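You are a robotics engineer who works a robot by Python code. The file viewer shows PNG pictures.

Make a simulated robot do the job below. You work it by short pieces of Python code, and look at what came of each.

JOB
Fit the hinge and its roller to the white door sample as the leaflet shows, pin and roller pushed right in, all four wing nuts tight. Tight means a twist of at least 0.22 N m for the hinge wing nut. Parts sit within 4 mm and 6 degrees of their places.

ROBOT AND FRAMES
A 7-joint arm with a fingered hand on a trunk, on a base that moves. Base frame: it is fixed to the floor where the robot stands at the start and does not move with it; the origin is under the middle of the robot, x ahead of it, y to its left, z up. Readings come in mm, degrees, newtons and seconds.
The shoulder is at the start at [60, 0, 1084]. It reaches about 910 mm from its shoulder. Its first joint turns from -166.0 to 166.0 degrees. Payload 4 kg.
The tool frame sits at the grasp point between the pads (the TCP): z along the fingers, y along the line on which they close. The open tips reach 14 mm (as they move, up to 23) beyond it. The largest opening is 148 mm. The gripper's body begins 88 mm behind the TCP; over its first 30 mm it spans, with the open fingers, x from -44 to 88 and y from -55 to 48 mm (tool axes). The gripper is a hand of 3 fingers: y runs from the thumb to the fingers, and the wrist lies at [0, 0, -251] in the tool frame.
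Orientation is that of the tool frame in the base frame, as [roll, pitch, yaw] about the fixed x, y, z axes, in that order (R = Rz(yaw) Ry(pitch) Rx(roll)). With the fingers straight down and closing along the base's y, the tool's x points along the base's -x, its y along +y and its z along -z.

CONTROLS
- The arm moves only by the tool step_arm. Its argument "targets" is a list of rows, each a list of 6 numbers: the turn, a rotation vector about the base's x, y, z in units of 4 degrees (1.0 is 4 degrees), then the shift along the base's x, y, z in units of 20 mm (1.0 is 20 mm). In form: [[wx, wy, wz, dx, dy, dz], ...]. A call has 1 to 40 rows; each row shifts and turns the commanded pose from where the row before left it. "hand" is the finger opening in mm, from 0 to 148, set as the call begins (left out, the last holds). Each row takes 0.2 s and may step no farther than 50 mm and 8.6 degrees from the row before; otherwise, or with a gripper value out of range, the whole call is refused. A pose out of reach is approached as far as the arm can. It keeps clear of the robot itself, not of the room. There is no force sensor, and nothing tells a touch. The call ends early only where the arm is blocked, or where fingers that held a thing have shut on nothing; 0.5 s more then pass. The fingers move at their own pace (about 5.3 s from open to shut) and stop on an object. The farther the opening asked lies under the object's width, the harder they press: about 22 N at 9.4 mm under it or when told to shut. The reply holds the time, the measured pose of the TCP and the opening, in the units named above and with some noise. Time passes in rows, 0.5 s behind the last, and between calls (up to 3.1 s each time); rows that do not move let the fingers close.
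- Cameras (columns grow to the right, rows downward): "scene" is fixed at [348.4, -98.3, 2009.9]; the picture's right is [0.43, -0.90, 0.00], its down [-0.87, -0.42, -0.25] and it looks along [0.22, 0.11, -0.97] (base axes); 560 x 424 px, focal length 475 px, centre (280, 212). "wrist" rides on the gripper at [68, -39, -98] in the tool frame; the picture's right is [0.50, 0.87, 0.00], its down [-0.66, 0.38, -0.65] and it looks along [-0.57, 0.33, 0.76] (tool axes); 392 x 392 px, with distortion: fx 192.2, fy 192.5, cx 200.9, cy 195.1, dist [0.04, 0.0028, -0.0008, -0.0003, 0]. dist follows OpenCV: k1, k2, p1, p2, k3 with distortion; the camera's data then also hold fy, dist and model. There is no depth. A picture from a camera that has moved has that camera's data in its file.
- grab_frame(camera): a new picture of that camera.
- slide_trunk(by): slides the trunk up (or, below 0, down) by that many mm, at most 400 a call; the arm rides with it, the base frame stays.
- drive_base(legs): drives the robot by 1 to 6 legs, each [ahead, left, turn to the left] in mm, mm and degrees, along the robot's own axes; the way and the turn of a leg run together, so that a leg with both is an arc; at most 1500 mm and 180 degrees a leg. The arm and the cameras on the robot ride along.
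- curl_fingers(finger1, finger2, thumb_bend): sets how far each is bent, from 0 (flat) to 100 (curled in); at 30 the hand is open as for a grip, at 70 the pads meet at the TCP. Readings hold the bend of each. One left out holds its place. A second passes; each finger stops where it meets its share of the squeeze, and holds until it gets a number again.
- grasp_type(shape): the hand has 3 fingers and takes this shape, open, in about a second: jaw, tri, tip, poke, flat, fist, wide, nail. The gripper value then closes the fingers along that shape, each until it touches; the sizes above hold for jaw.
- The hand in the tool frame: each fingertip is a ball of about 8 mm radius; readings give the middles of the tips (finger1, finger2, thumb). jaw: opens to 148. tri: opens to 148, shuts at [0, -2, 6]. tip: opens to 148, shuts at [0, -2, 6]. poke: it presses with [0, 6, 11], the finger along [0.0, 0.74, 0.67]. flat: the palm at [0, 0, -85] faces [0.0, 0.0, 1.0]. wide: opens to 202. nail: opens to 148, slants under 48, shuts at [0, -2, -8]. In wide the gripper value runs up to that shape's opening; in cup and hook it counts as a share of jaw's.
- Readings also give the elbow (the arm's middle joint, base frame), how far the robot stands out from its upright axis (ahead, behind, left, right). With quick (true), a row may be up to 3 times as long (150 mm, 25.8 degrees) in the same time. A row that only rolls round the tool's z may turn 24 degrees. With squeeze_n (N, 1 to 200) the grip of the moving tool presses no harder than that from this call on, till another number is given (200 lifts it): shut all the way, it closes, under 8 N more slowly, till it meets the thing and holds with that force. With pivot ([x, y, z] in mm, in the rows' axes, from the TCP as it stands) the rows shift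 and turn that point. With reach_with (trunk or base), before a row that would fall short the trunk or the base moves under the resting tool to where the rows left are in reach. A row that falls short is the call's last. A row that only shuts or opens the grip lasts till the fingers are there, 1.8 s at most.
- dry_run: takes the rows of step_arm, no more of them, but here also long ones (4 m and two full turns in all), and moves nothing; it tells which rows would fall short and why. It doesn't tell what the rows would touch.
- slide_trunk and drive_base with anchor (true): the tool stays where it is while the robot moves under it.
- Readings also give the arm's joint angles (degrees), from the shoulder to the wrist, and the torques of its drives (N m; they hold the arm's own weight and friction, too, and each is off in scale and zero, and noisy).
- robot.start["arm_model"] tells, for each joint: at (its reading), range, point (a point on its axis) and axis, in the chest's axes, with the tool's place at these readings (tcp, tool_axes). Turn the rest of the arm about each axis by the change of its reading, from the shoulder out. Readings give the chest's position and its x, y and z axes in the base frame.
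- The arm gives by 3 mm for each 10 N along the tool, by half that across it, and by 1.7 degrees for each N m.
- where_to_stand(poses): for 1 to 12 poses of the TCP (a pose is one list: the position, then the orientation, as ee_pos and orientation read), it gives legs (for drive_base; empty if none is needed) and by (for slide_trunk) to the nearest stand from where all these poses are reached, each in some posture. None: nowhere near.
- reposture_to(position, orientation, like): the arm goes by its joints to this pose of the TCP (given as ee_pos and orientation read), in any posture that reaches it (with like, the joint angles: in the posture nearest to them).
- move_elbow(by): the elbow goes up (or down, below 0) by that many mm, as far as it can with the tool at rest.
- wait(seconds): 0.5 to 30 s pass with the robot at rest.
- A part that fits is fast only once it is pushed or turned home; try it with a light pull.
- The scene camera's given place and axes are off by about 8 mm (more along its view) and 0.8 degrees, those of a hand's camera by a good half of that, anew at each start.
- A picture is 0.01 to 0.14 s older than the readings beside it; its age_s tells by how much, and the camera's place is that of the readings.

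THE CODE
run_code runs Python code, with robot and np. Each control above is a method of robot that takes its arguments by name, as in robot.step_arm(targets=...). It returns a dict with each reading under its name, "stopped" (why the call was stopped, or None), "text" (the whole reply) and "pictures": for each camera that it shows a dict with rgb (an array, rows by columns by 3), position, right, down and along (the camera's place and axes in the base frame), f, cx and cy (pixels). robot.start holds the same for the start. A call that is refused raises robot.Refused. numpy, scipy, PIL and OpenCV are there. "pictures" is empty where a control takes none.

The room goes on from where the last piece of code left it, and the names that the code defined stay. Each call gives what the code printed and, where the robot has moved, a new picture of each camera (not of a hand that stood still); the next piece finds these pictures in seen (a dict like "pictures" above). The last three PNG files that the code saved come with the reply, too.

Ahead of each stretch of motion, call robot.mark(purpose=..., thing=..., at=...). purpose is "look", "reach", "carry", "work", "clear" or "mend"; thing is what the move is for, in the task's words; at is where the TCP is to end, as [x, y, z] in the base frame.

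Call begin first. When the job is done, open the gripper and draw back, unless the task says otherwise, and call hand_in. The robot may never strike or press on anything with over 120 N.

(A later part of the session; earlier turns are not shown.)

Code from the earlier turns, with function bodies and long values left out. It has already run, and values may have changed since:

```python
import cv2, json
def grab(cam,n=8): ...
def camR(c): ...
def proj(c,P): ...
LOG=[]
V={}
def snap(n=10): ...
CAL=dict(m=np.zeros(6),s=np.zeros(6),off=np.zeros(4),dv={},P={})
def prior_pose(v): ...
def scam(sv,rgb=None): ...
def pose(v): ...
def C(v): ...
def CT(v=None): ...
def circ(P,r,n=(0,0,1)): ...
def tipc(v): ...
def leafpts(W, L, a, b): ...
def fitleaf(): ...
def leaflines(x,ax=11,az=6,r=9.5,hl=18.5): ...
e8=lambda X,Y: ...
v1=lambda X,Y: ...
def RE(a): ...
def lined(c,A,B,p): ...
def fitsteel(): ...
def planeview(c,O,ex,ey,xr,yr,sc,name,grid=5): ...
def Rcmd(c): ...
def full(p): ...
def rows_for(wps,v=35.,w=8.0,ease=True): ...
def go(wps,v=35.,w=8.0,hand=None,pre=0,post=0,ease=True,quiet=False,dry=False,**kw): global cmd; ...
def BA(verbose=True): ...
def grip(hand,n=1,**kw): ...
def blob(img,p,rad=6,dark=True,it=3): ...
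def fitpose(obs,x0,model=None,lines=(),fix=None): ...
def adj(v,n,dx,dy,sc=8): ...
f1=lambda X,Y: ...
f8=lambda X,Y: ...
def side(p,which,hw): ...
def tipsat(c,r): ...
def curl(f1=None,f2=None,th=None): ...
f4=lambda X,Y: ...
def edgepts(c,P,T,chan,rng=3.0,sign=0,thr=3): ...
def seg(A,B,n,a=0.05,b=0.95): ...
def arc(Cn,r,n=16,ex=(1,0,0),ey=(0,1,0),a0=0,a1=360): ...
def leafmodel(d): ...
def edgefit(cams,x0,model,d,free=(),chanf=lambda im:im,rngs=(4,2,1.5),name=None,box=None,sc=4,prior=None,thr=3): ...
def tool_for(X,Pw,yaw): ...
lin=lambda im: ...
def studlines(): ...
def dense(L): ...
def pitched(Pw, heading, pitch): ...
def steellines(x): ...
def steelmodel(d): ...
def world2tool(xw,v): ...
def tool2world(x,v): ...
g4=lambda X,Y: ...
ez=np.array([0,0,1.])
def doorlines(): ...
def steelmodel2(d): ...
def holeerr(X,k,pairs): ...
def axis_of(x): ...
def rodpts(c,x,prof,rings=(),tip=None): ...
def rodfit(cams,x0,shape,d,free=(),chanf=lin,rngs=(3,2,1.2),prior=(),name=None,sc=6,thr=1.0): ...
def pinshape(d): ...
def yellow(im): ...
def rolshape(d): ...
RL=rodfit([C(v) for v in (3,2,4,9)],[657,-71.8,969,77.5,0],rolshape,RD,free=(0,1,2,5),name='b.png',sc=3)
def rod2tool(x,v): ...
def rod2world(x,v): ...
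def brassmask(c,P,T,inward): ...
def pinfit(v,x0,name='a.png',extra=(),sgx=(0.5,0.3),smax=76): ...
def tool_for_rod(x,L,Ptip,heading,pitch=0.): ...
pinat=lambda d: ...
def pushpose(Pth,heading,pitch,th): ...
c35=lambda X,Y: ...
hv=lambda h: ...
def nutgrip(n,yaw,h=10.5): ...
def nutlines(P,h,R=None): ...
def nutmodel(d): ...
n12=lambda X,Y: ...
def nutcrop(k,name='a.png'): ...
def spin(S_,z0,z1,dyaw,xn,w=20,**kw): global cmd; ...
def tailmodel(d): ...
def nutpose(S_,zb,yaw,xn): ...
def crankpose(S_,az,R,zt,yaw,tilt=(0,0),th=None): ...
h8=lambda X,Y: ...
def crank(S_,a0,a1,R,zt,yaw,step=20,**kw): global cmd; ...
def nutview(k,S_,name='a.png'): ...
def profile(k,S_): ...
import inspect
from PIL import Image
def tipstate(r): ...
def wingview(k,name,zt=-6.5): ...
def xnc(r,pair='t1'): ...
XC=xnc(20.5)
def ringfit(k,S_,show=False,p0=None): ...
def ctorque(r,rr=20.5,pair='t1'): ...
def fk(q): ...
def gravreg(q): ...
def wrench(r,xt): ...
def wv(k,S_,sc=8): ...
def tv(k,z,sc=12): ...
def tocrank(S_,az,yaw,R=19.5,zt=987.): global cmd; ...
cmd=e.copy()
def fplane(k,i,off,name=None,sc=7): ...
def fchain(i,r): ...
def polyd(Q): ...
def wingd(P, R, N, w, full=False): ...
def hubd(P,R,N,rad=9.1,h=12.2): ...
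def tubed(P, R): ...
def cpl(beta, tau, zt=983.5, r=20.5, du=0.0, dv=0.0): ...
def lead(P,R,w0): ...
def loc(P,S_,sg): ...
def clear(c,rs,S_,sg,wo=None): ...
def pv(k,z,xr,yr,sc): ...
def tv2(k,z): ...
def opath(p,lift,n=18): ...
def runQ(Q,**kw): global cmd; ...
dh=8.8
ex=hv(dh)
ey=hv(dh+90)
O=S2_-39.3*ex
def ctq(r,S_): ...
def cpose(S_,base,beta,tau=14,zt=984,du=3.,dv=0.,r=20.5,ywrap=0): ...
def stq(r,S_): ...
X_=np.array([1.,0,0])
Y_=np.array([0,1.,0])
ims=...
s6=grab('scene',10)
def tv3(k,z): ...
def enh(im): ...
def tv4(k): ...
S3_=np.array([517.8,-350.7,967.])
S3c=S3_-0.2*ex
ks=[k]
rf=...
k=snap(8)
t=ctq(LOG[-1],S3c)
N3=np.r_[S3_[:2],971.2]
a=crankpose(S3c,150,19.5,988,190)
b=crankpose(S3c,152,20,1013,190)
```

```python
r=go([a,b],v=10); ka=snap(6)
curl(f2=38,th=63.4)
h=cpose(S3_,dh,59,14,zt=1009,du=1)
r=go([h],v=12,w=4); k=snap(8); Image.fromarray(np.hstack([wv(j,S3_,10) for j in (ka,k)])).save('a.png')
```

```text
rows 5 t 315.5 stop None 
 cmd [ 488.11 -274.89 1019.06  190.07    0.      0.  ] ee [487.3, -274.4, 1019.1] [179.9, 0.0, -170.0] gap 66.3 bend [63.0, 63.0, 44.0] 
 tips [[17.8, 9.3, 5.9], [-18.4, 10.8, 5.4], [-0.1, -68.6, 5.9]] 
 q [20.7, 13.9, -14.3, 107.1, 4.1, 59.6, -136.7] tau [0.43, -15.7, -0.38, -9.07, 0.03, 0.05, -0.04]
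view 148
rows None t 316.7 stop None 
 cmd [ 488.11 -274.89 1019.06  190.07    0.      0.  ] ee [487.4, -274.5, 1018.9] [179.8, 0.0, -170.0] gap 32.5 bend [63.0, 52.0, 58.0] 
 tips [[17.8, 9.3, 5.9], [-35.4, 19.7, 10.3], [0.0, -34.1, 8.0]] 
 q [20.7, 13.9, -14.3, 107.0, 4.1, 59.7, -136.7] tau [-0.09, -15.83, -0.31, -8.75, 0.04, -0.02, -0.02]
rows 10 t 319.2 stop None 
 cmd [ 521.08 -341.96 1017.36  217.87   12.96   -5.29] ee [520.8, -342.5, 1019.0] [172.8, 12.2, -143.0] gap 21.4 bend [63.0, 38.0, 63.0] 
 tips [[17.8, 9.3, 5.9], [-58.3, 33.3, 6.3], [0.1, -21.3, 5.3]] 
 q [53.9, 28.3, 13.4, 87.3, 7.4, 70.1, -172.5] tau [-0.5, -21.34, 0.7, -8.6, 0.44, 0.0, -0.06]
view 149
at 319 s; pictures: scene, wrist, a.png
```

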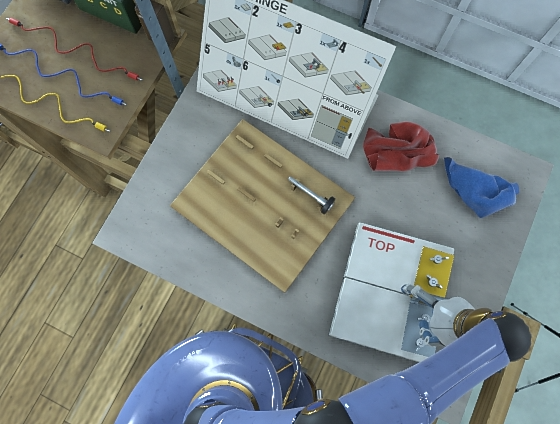

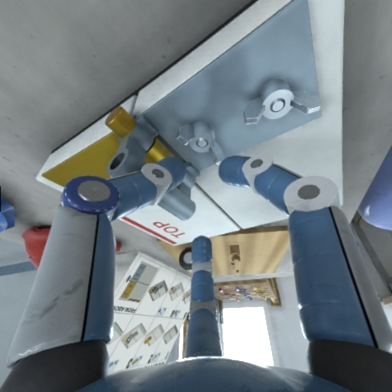

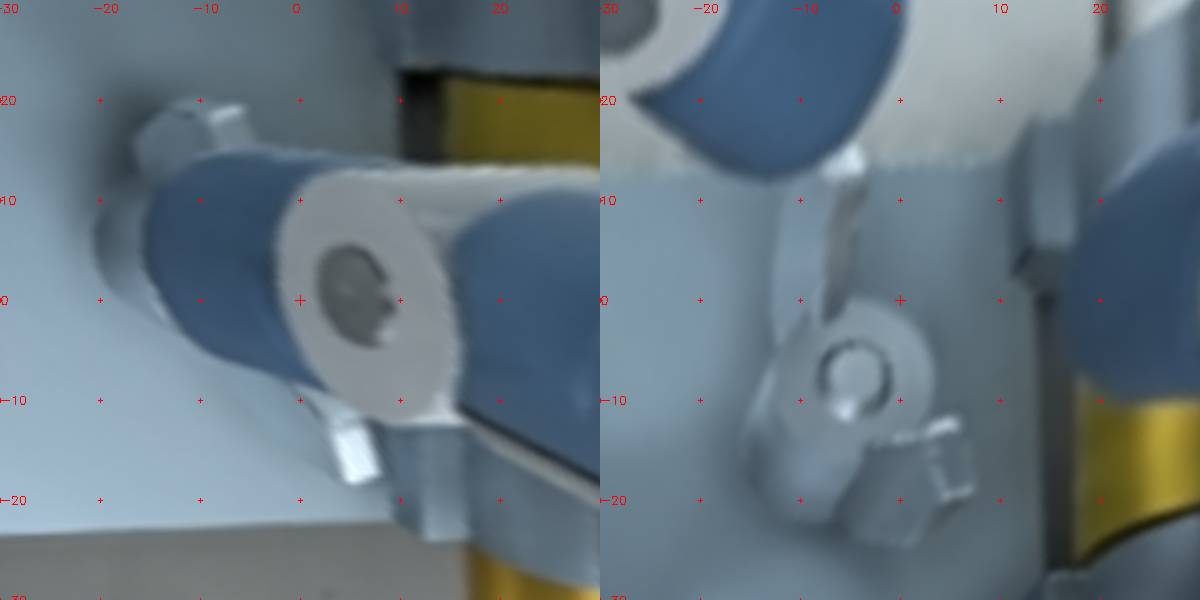

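```python
r=go([cpose(S3_,dh,59,14,zt=983.7,du=1)],v=8,w=4); w=wrench(r,XC); print(w); ks=[snap(6)]
if abs(w[2])<5 and np.hypot(w[0],w[1])<5:
    beta=30
    r=go([cpose(S3_,dh,45,zt=983.7,du=3),cpose(S3_,dh,beta,zt=983.7,du=4.3)],v=9,w=8); w=stq(r,S3_); print(beta,w); ks.append(snap(6))
    while w[5]>-0.35 and beta>-30 and np.hypot(w[0],w[1])<8:
        beta-=min(24,(0.41+w[5])/0.008)
        r=go([cpose(S3_,dh,beta,zt=983.7,du=4.7)],v=9,w=8); w=stq(r,S3_); print(beta,w); ks.append(snap(6))
Image.fromarray(np.hstack([wv(k,S3_,8) for k in ks[-3:]])).save('a.png')
```

```text
rows 4 t 320.3 stop None 
 cmd [ 521.08 -341.96  992.06  217.87   12.96   -5.29] ee [521.0, -342.6, 992.1] [172.7, 12.3, -143.0] gap 21.4 bend [63.0, 38.0, 63.0] 
 tips [[17.8, 9.3, 5.9], [-57.2, 33.8, 6.0], [0.1, -21.3, 5.3]] 
 q [53.9, 29.8, 13.2, 89.7, 7.3, 66.3, -173.1] tau [0.01, -21.34, 0.87, -8.81, 0.35, 0.04, -0.02]
[ 0.14  0.07  0.87  0.02 -0.02 -0.02]
view 150
rows 5 t 321.7 stop None 
 cmd [ 527.46 -342.74  992.06  188.87    8.77  -10.91] ee [526.7, -343.5, 992.7] [172.7, 11.9, -171.9] gap 22.2 bend [62.0, 38.0, 62.0] 
 tips [[20.7, 9.3, 5.9], [-57.2, 33.8, 6.0], [0.1, -21.3, 5.3]] 
 q [50.9, 25.6, 8.4, 95.9, 12.1, 57.7, -148.6] tau [-2.17, -20.17, 1.55, -8.24, 1.31, -0.04, 0.12]
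30 [ 3.08  2.79 -0.07  0.03 -0.04 -0.17]
view 151
rows 4 t 322.9 stop None 
 cmd [ 530.25 -347.38  992.06  164.87    3.58  -13.54] ee [531.9, -348.3, 993.4] [172.6, 12.0, 164.4] gap 23.3 bend [60.0, 38.0, 63.0] 
 tips [[25.0, 8.8, 7.5], [-57.2, 33.8, 6.0], [0.1, -21.3, 5.3]] 
 q [46.7, 22.6, 3.8, 100.1, 13.8, 50.9, -126.7] tau [0.29, -16.61, 0.28, -6.24, 0.54, 0.41, 0.2]
6 [-0.22  2.09 -4.42  0.04 -0.04 -0.22]
view 152
rows 4 t 324.2 stop None 
 cmd [ 530.51 -352.86  992.06  140.87   -2.24  -13.82] ee [534.1, -355.3, 994.2] [172.8, 12.0, 141.0] gap 26.1 bend [58.0, 38.0, 63.0] 
 tips [[30.6, 6.5, 6.6], [-57.2, 33.8, 6.0], [0.1, -21.3, 5.3]] 
 q [40.2, 20.7, -2.1, 103.0, 12.1, 45.3, -101.5] tau [-0.69, -16.5, -0.42, -3.65, 0.24, 0.99, 0.39]
-18 [-2.78  3.15 -6.87 -0.02 -0.03 -0.4 ]
view 153
at 324 s; pictures: scene, wrist, a.png
```

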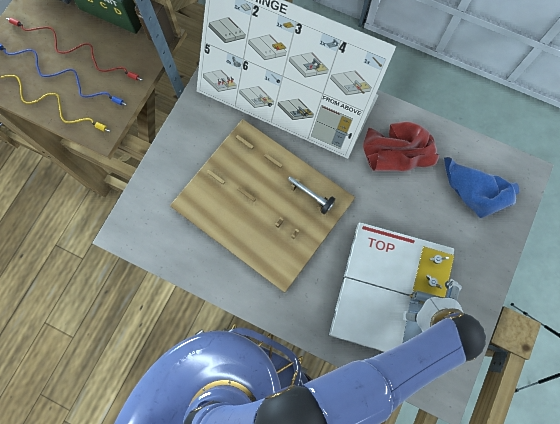

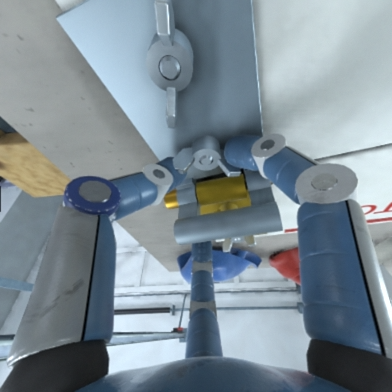

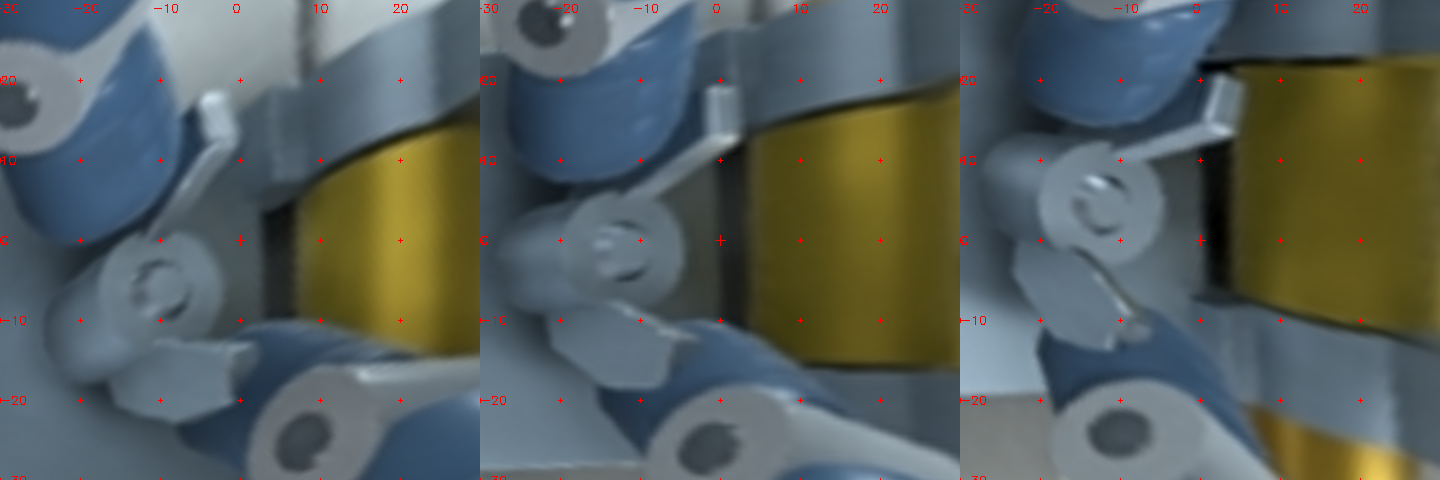

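```python
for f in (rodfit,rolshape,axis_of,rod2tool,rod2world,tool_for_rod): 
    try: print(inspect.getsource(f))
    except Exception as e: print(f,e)
print(RL)
Pm=np.array([668,-25,969.5]); cand=[]
for j in V:
    try: c=C(j)
    except Exception as e: continue
    q=(Pm-c['position'])@camR(c); p=proj(c,np.array([[659,-70.5,969.5],[683.6,48,969.5]]))
    if q[2]>0 and (p>5).all() and (p<387).all(): cand.append((round(float(np.linalg.norm(q))),j,round(float(c['position'][2]-969))))
print(sorted(cand)[:14])
u_=hv(78.5); v_=hv(168.5); W0=np.array([659,-70.5,969.5])
ims=[planeview(C(j),W0,u_,v_,(-15,135),(-35,35),5,None,10) for _,j,_ in sorted(cand)[:7]]+[planeview(scam(CAL['s'],s6['rgb']),W0,u_,v_,(-15,135),(-35,35),5,None,10)]
Image.fromarray(np.vstack([np.hstack(ims[i:i+2]) for i in (0,2,4,6)])).save('a.png')
for i in range(38,62): print(i,LOG[i]['cmd'],LOG[i]['bend'])
```

```text
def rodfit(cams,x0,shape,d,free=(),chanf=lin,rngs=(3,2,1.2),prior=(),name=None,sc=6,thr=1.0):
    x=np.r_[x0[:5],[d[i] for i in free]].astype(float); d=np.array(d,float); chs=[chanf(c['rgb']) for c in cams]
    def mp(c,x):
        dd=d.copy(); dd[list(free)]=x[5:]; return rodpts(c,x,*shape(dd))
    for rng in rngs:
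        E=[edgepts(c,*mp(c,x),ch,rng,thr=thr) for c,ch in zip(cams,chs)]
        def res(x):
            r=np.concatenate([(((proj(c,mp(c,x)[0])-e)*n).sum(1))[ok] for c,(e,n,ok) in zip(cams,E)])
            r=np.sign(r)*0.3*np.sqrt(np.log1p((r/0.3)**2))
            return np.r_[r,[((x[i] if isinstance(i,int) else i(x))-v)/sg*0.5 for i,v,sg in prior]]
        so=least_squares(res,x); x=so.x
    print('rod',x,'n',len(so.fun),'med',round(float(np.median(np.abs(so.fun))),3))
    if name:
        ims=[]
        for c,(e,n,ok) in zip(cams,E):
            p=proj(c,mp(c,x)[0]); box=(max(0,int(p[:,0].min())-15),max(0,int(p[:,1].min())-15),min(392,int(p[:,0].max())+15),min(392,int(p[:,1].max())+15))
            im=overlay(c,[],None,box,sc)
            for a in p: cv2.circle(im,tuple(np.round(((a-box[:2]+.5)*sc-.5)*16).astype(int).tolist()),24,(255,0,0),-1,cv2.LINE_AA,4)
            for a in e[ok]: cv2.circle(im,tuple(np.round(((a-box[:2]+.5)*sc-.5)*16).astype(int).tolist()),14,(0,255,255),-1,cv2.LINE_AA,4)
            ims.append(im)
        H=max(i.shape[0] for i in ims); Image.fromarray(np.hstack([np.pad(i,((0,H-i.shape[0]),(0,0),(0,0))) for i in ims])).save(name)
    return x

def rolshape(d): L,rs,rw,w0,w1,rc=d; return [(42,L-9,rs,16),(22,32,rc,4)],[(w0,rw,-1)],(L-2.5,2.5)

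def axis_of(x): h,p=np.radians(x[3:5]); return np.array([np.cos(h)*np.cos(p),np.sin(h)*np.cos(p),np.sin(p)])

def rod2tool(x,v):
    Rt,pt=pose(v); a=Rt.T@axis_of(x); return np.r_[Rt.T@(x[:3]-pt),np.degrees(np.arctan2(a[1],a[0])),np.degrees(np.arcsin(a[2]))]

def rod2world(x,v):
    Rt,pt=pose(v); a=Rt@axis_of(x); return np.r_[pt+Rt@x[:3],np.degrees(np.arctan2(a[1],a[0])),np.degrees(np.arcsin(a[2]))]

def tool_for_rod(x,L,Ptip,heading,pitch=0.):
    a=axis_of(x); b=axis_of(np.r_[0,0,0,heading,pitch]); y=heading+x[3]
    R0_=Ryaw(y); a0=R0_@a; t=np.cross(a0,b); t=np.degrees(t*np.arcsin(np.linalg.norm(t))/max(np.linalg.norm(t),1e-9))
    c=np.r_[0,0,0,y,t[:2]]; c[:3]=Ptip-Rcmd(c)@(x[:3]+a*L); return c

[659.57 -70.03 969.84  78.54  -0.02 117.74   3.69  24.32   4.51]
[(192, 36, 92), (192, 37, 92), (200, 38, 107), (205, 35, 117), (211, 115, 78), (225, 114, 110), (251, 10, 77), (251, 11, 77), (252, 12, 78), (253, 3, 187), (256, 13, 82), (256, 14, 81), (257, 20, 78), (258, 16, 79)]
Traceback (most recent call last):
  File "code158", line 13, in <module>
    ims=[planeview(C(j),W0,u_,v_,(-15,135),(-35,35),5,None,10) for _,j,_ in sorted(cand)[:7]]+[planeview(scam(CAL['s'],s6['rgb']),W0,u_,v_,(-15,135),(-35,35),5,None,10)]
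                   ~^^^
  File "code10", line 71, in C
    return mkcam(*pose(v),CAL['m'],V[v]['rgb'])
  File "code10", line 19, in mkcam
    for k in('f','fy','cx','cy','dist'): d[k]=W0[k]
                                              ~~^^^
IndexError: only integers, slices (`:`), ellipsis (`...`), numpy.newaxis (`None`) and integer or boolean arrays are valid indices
at 324 s; pictures: none, as the robot has not moved
```

```python
W0=V[1] if 'dist' in V[1] else robot.start['pictures']['wrist']
print({k_:W0[k_] for k_ in ('f','fy','cx','cy','dist')}); print(ringfit(145,S3_)[1])
RW=np.array([659,-70.5,969.5])
ims=[planeview(C(j),RW,u_,v_,(-15,135),(-35,35),5,None,10) for j in (36,35,114,10,3,2,4)]+[planeview(scam(CAL['s'],s6['rgb']),RW,u_,v_,(-15,135),(-35,35),5,None,10)]
Image.fromarray(np.vstack([np.hstack(ims[i:i+2]) for i in (0,2,4,6)])).save('a.png')
for i in range(38,62): print(i,LOG[i]['cmd'],LOG[i]['bend'])
```

```text
{'f': 192.2, 'fy': 192.5, 'cx': 200.9, 'cy': 195.1, 'dist': array([ 0.04,  0.  , -0.  , -0.  ,  0.  ])}
[-0.47 -0.04  0.84  4.13  3.13  0.6 ]
38 [ 544.37 -340.15 1028.84   95.64   -2.21   21.96] [57.0, 58.0, 46.0]
39 [573.7   -8.32 990.46 168.54   0.     0.  ] [57.0, 58.0, 46.0]
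40 [573.95  -8.52 965.56 168.69   0.     0.  ] [57.0, 58.0, 46.0]
41 [573.95  -8.52 965.56 168.69   0.     0.  ] [68.0, 67.0, 50.0]
42 [573.95  -8.52 965.56 168.69   0.     0.  ] [69.0, 69.0, 51.0]
43 [573.95  -8.52 965.56 168.69   0.     0.  ] [68.0, 68.0, 54.0]
44 [573.95  -8.52 979.56 168.69   0.     0.  ] [68.0, 68.0, 54.0]
45 [ 512.82 -442.15  992.45  184.85    1.93    0.18] [68.0, 68.0, 54.0]
46 [ 537.07 -434.45  982.13  184.88    1.78    0.17] [68.0, 68.0, 54.0]
47 [ 535.65 -419.52  982.13  184.88    1.78    0.17] [68.0, 68.0, 54.0]
48 [ 533.18 -393.64  982.13  184.88    1.78    0.17] [68.0, 68.0, 54.0]
49 [ 533.18 -393.64  982.13  184.88    1.78    0.17] [62.0, 62.0, 52.0]
50 [ 529.91 -361.55  991.4   185.47   11.95    1.13] [61.0, 61.0, 52.0]
51 [ 529.91 -361.55  991.4   185.47   11.95    1.13] [61.0, 61.0, 60.0]
52 [ 529.25 -354.58  992.4   185.47   11.95    1.13] [61.0, 61.0, 59.0]
53 [ 532.99 -393.21  982.66  185.47    0.      0.  ] [61.0, 61.0, 63.0]
54 [ 532.99 -393.21  982.66  185.47    0.      0.  ] [65.0, 64.0, 57.0]
55 [ 533.27 -396.19  982.66  185.47    0.      0.  ] [65.0, 64.0, 57.0]
56 [ 533.27 -396.19  982.66  185.47    0.      0.  ] [64.0, 64.0, 66.0]
57 [ 534.02 -403.96  983.16  185.47   -0.     -0.  ] [63.0, 63.0, 66.0]
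58 [ 534.02 -403.96  983.16  185.47   -0.     -0.  ] [70.0, 70.0, 70.0]
59 [ 532.59 -389.02  983.16  185.47   -0.     -0.  ] [70.0, 71.0, 69.0]
60 [ 531.36 -376.08  983.16  185.47   -0.     -0.  ] [71.0, 71.0, 68.0]
61 [ 533.92 -402.96 1005.16  183.47    0.      0.  ] [70.0, 69.0, 69.0]
at 324 s; pictures: a.png
```

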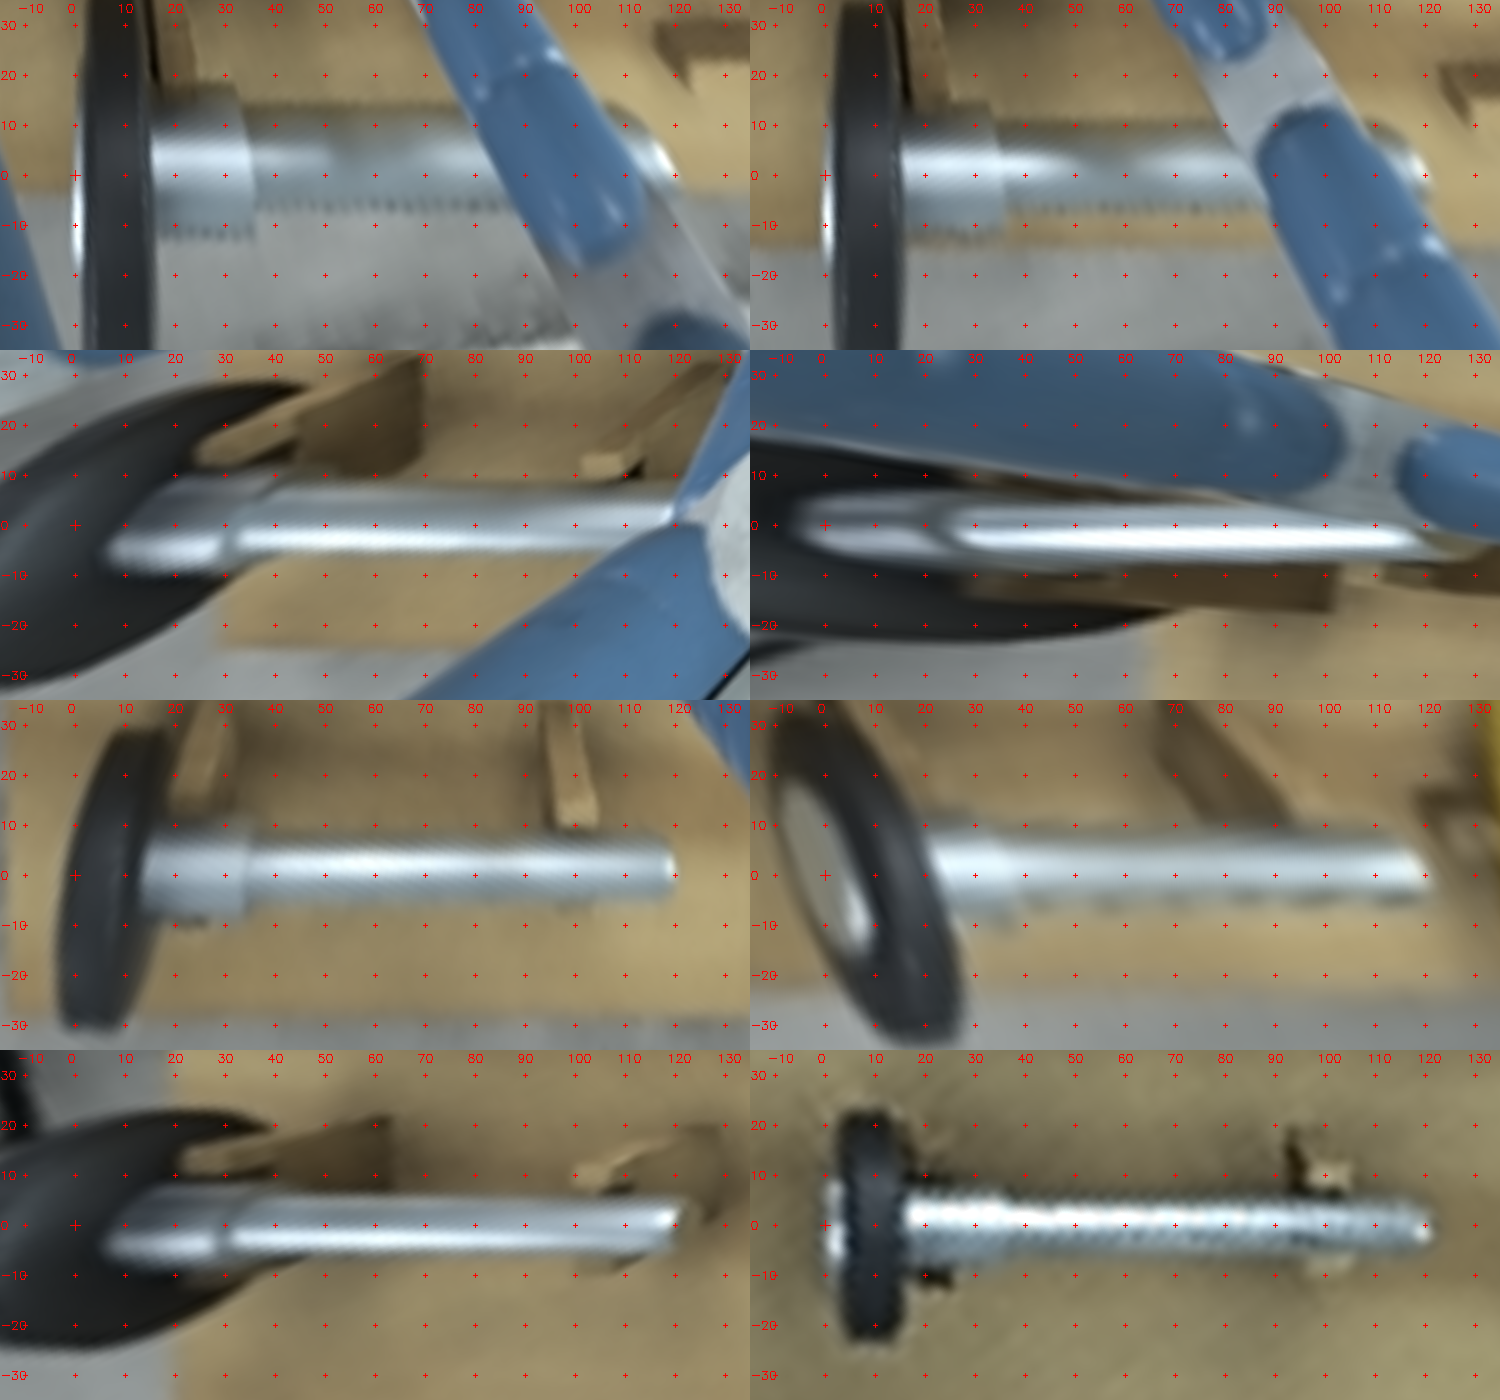

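```python
a=cpose(S3_,dh,24,zt=984.5,du=3); b=cpose(S3_,dh,28,zt=1008,du=2); c_=cpose(S3_,dh,25,tau=10,zt=1030,du=0)
robot.mark(purpose="clear",thing="wing nut on the near inner stud",at=[float(x) for x in c_[:3]])
go([a,b,c_],v=12,w=12,quick=True); k=snap(8); Image.fromarray(wv(k,S3_,10)).save('a.png')
RW=np.array([659,-70.5,967.3])-0.5*v_
g=np.r_[RW+12.7*u_+12.7*ez,168.5,0,0]-CAL['off']; h=g.copy(); h[2]=1012
robot.mark(purpose="reach",thing="roller",at=[float(x) for x in g[:3]])
go([[545,-300,1046,180,4,-5],[650,-90,1035,170,0,0],h],v=40,hand=40)
k=snap(10); planeview(C(k),RW,u_,v_,(-25,135),(-45,45),8,'b.png',10)
s7=grab('scene',10); planeview(scam(CAL['s'],s7['rgb']),O+ez*17,ex,ey,(-130,130),(-60,60),5,'c.png',10)
```

```text
rows 9 t 326.5 stop None 
 cmd [ 525.01 -345.72 1037.75  183.87    5.56   -8.31] ee [526.1, -345.7, 1036.8] [175.1, 8.9, -176.5] gap 20.8 bend [63.0, 38.0, 62.0] 
 tips [[17.5, 9.7, 3.6], [-57.2, 33.8, 6.0], [0.4, -20.3, 5.1]] 
 q [48.1, 22.0, 7.1, 92.3, 8.0, 63.3, -138.9] tau [0.27, -18.68, 0.55, -9.38, 0.3, 0.0, -0.07]
view 154
rows 10 t 329.0 stop None 
 cmd [ 661.71  -58.21 1012.    168.57    0.      0.  ] ee [663.4, -58.3, 1012.2] [-180.0, 0.2, 168.3] gap 39.4 bend [59.0, 59.0, 59.0] 
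 tips [[24.2, 14.9, 6.4], [-24.5, 14.9, 6.6], [0.3, -28.5, 6.5]] 
 q [7.8, 31.6, 10.4, 81.5, -5.9, 67.3, -75.0] tau [0.29, -22.46, 1.11, -8.76, 0.15, -0.04, -0.02]
view 155
at 329 s; pictures: scene, wrist, a.png, b.png, c.png
```

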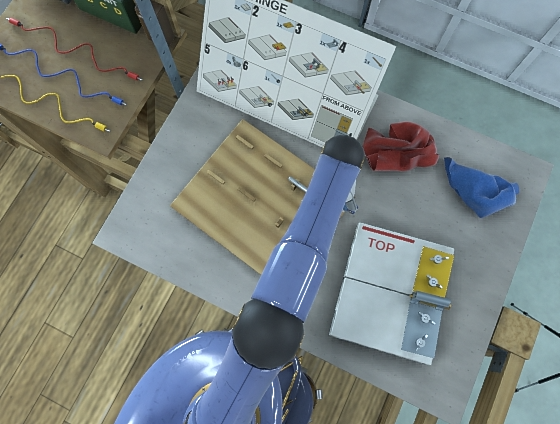

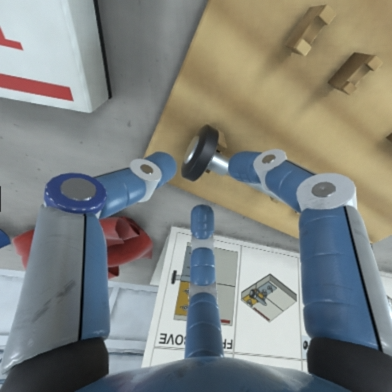

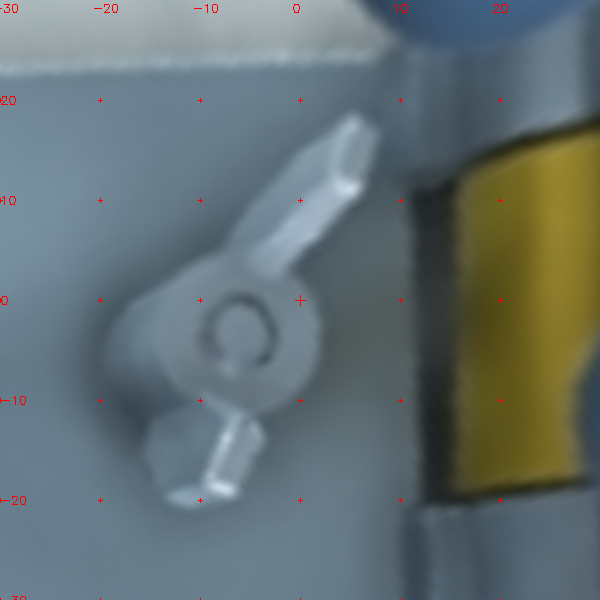

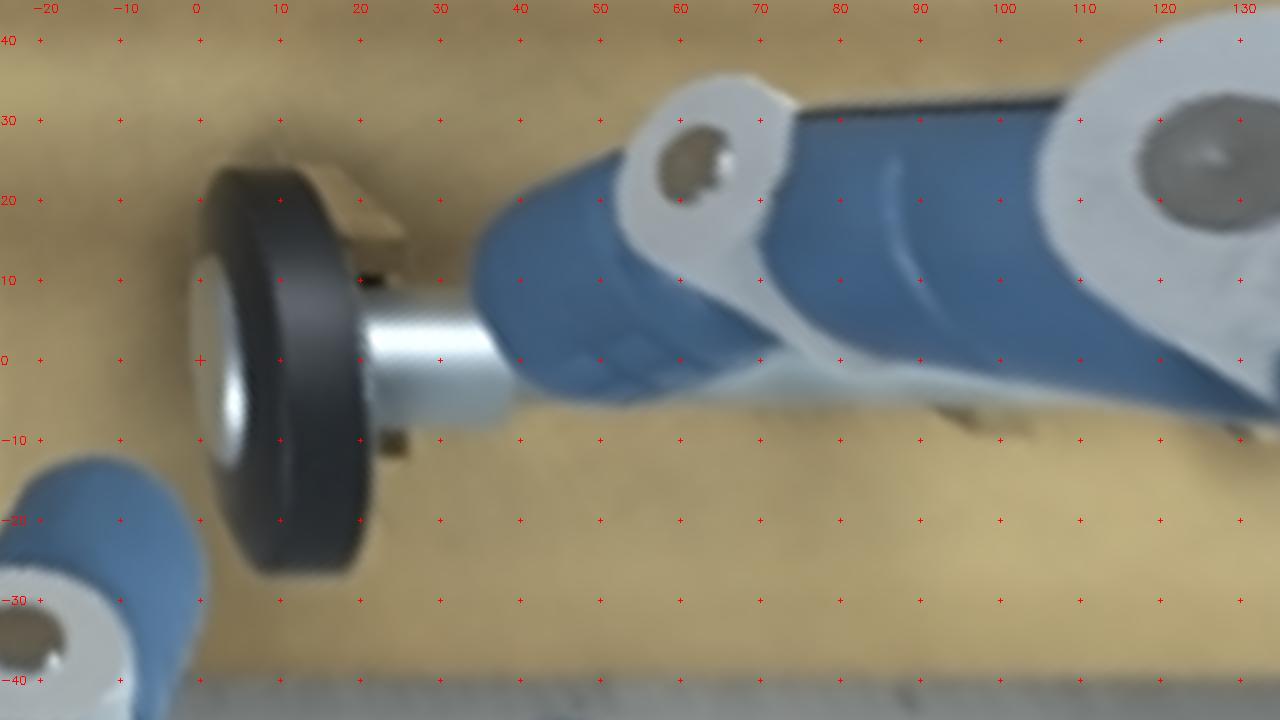

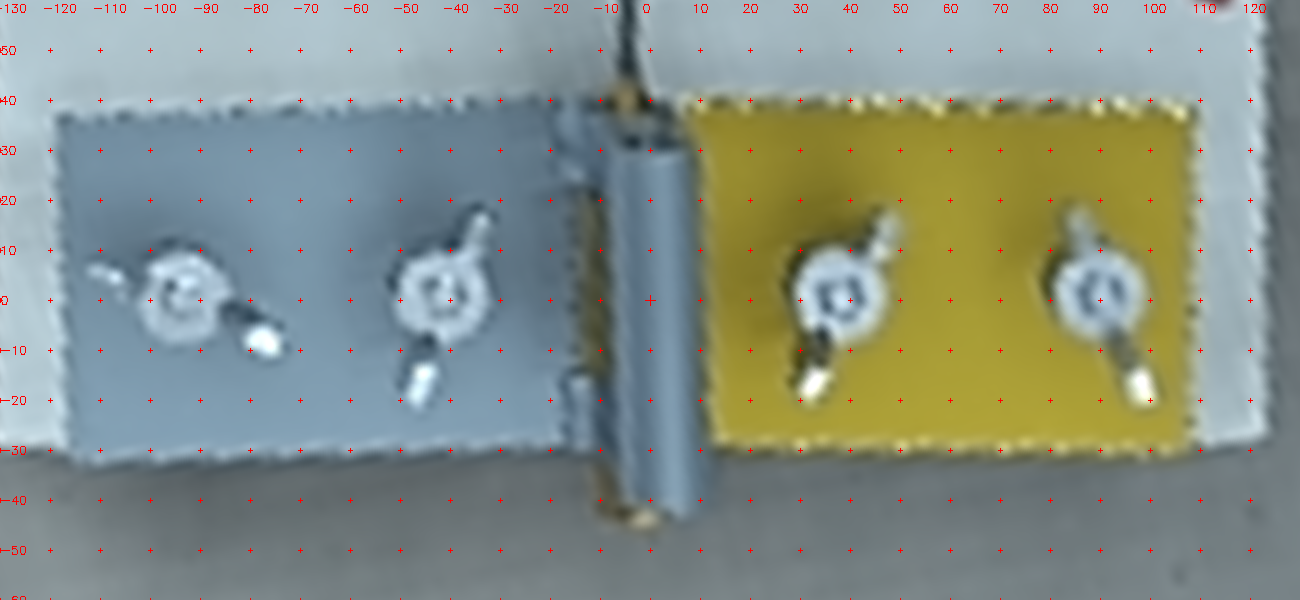

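```python
RW=RW+1.3*u_
g=np.r_[RW+12.7*u_+12.2*ez,168.5,0,0]-CAL['off']
r=go([g],v=9); print(wrench(r,[0,0,6])); kr=snap(14)
r=grip(0,squeeze_n=16); print(wrench(r,[0,0,6])); kg=snap(14)
def rv_(k,z=12.2,sc=8):
    c=dict(CT(k)); c['rgb']=255*(np.clip(c['rgb'],0,255)/255)**0.75
    return planeview(c,np.array([0,0,z]),np.array([0,1.,0]),np.array([1.,0,0]),(-35,120),(-36,32),sc,None,10)
Image.fromarray(np.vstack([rv_(kr),rv_(kg)])).save('a.png')
```

```text
rows 5 t 330.3 stop None 
 cmd [661.97 -56.93 979.56 168.57   0.     0.  ] ee [662.9, -56.1, 979.7] [179.9, 0.2, 168.4] gap 39.4 bend [59.0, 59.0, 59.0] 
 tips [[24.2, 14.9, 6.4], [-24.5, 14.9, 6.6], [0.3, -28.5, 6.5]] 
 q [7.7, 33.3, 10.2, 84.5, -6.3, 62.5, -74.7] tau [0.3, -21.91, 0.76, -9.18, 0.01, -0.01, -0.05]
[ 0.28 -0.22  0.42  0.02  0.01  0.02]
view 156
rows 1 t 331.9 stop None 
 cmd [661.97 -56.93 979.56 168.57   0.     0.  ] ee [662.7, -56.1, 979.3] [179.7, 0.1, 168.4] gap 18.8 bend [63.0, 64.0, 65.0] 
 tips [[17.5, 8.1, 6.3], [-16.7, 8.8, 7.3], [0.4, -15.3, 5.0]] 
 q [7.7, 33.3, 10.4, 84.4, -6.1, 62.7, -74.8] tau [2.23, -20.93, -0.53, -8.59, -0.82, -0.05, -0.06]
[ 0.64 -3.54 -1.91  0.    0.01  0.04]
view 157
at 332 s; pictures: scene, wrist, a.png
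```

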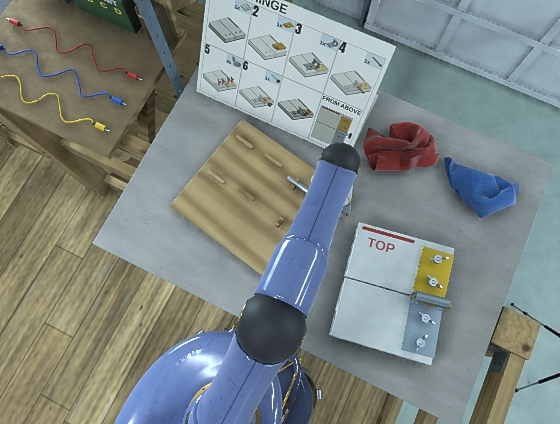

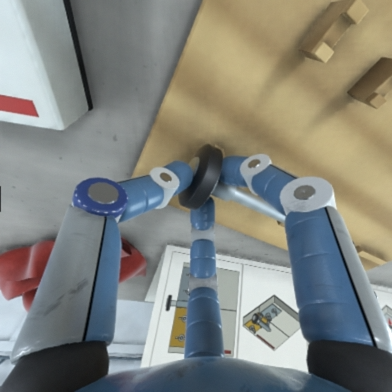

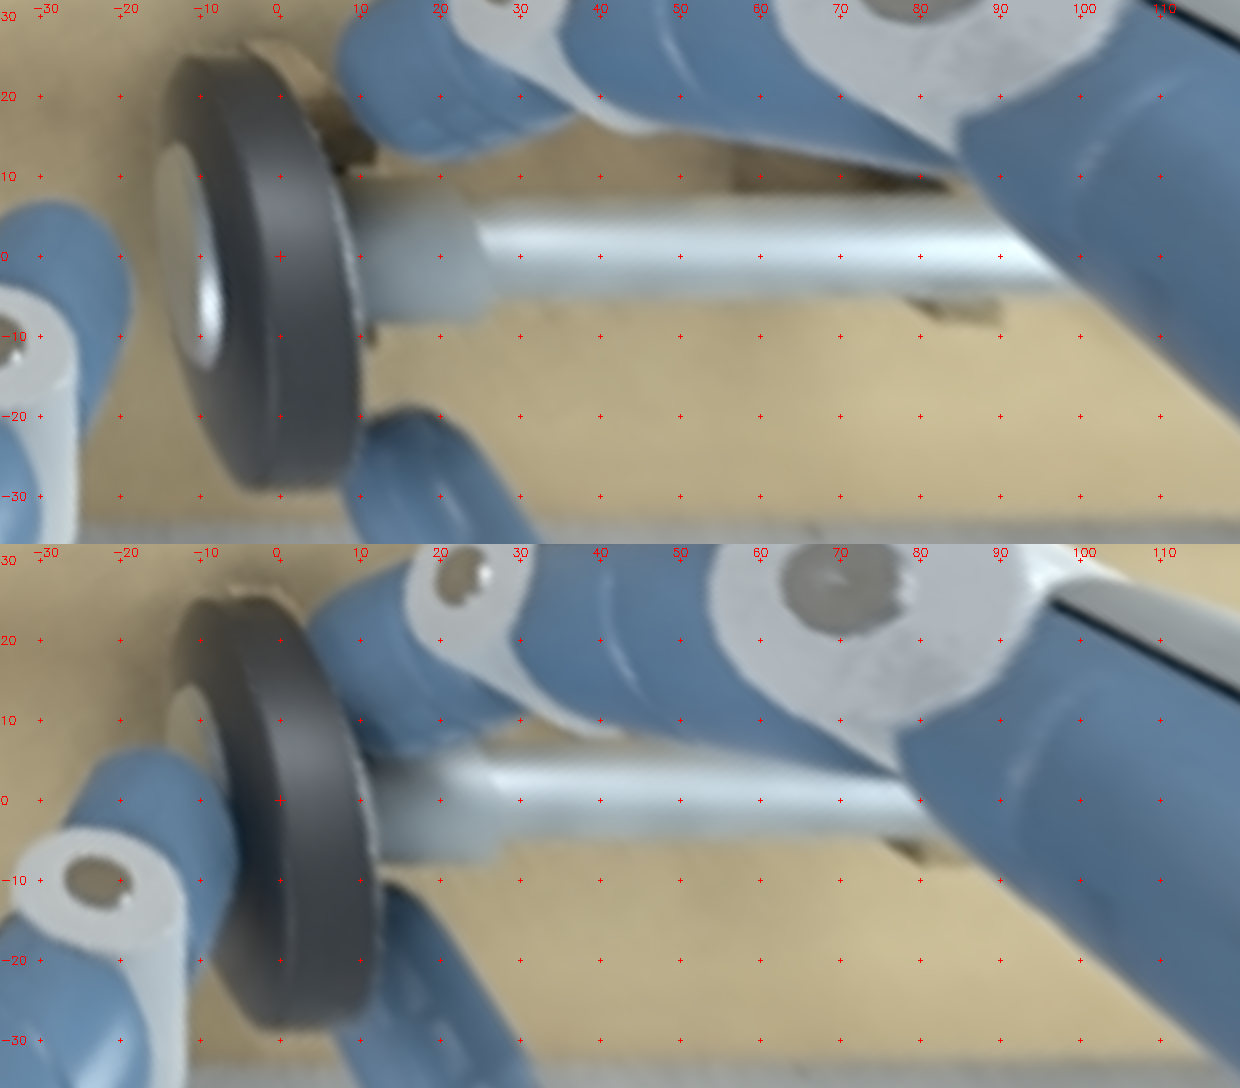

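```python
TE=O+0.5*ex-33.5*ey+39.8*ez; th_=dh+92
robot.mark(purpose="carry",thing="roller to the hinge's tube",at=[float(x) for x in TE-23*hv(th_)+12*ez])
a=cmd.copy(); a[2]+=40
r=go([a],v=10); print(wrench(r,[0,0,6])); kl=snap(14)
Image.fromarray(np.vstack([rv_(kg),rv_(kl)])).save('a.png')
s8=grab('scene',14)
Image.fromarray(np.vstack([planeview(scam(CAL['s'],s7['rgb']),RW,u_,v_,(60,135),(-20,20),12,None,5),planeview(scam(CAL['s'],s8['rgb']),RW+40*ez,u_,v_,(60,135),(-20,20),12,None,5)])).save('b.png')
```

```text
rows 5 t 333.4 stop None 
 cmd [ 661.97  -56.93 1019.56  168.57    0.      0.  ] ee [663.2, -56.1, 1021.2] [-179.9, 0.2, 168.3] gap 18.5 bend [67.0, 67.0, 65.0] 
 tips [[11.7, 8.2, 5.5], [-12.0, 10.1, 5.3], [0.4, -15.3, 5.0]] 
 q [7.7, 31.0, 10.6, 80.5, -5.9, 68.8, -75.0] tau [0.12, -23.29, 0.8, -9.82, 0.13, 0.05, -0.06]
[-0.11  0.14  2.6   0.03  0.    0.03]
view 158
at 333 s; pictures: scene, wrist, a.png, b.png
```

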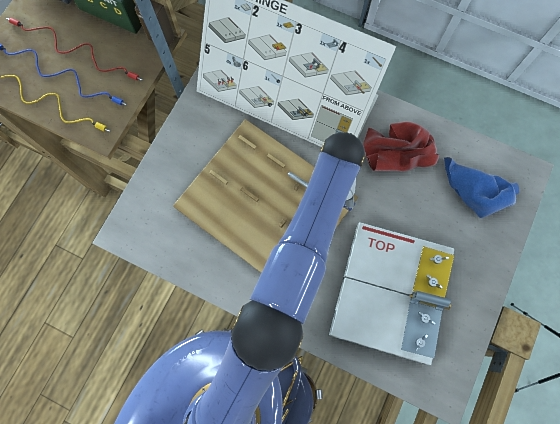

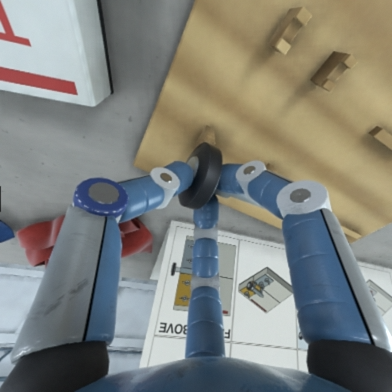

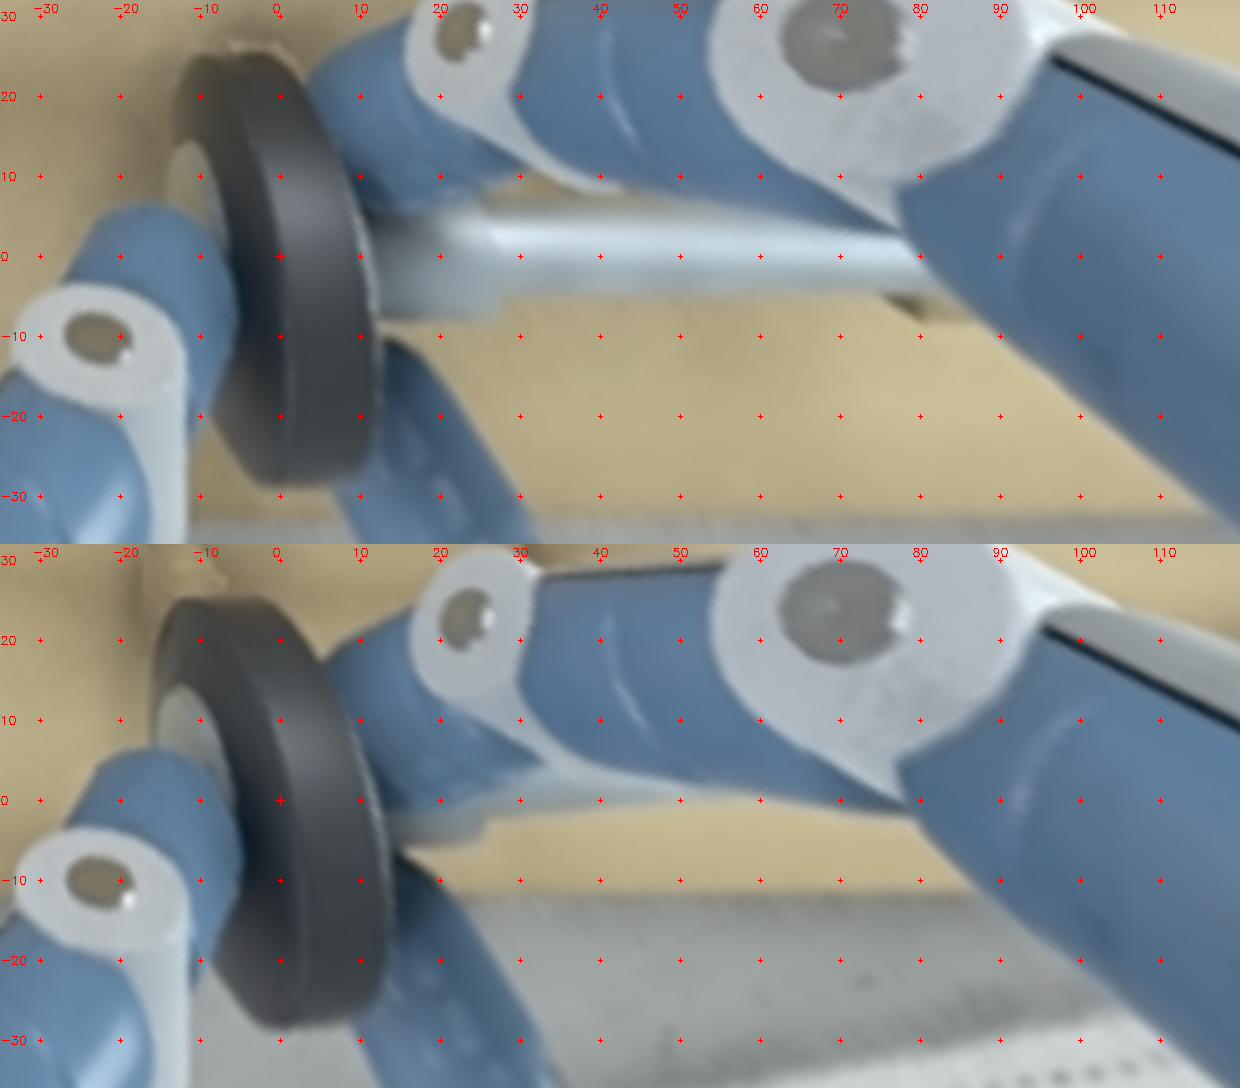

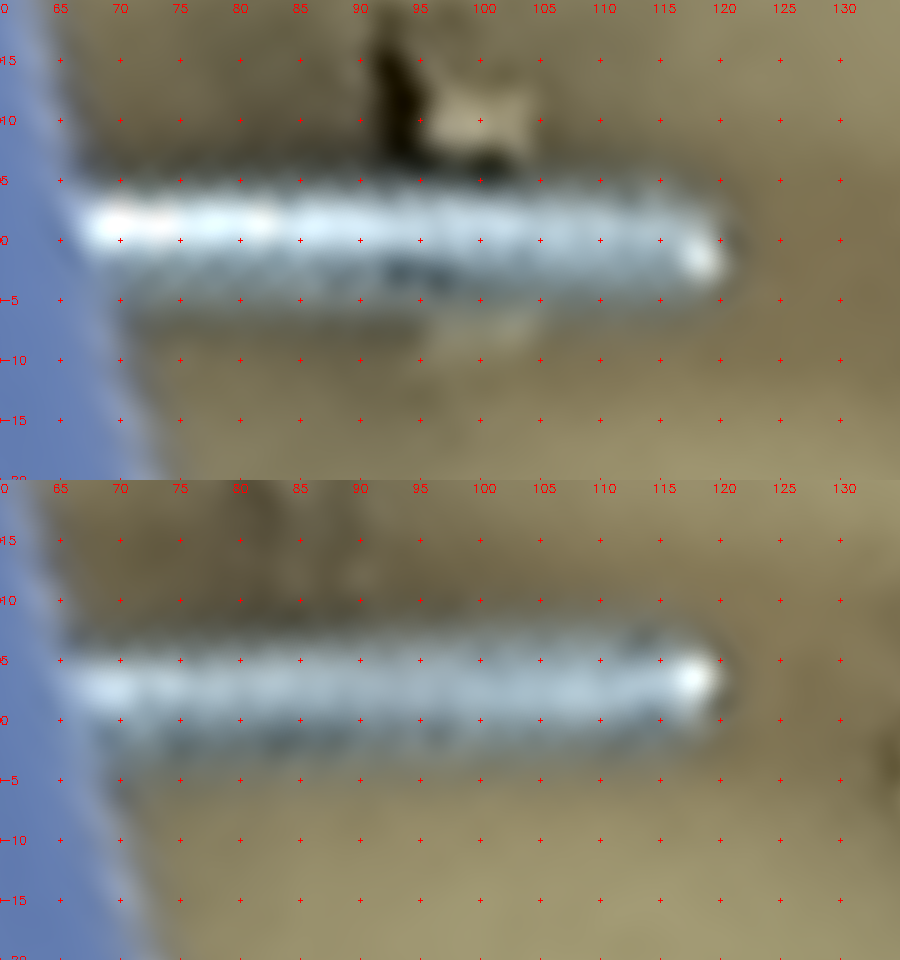

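```python
Image.fromarray(np.hstack([planeview(scam(CAL['s'],x['rgb']),np.array([640,70,935.3]),X_,Y_,(-170,170),(-200,220),2.2,None,20) for x in (robot.start['pictures']['scene'],s8)])).save('a.png')
Image.fromarray(np.hstack([np.uint8(np.clip(cv2.resize(np.float32(255*(np.clip(V[j]['rgb'][135:225,170:260],0,255)/255)**0.6),None,fx=9,fy=9,interpolation=cv2.INTER_CUBIC),0,255)) for j in (156,158)])).save('b.png')
```

```text
at 333 s; pictures: a.png, b.png
```

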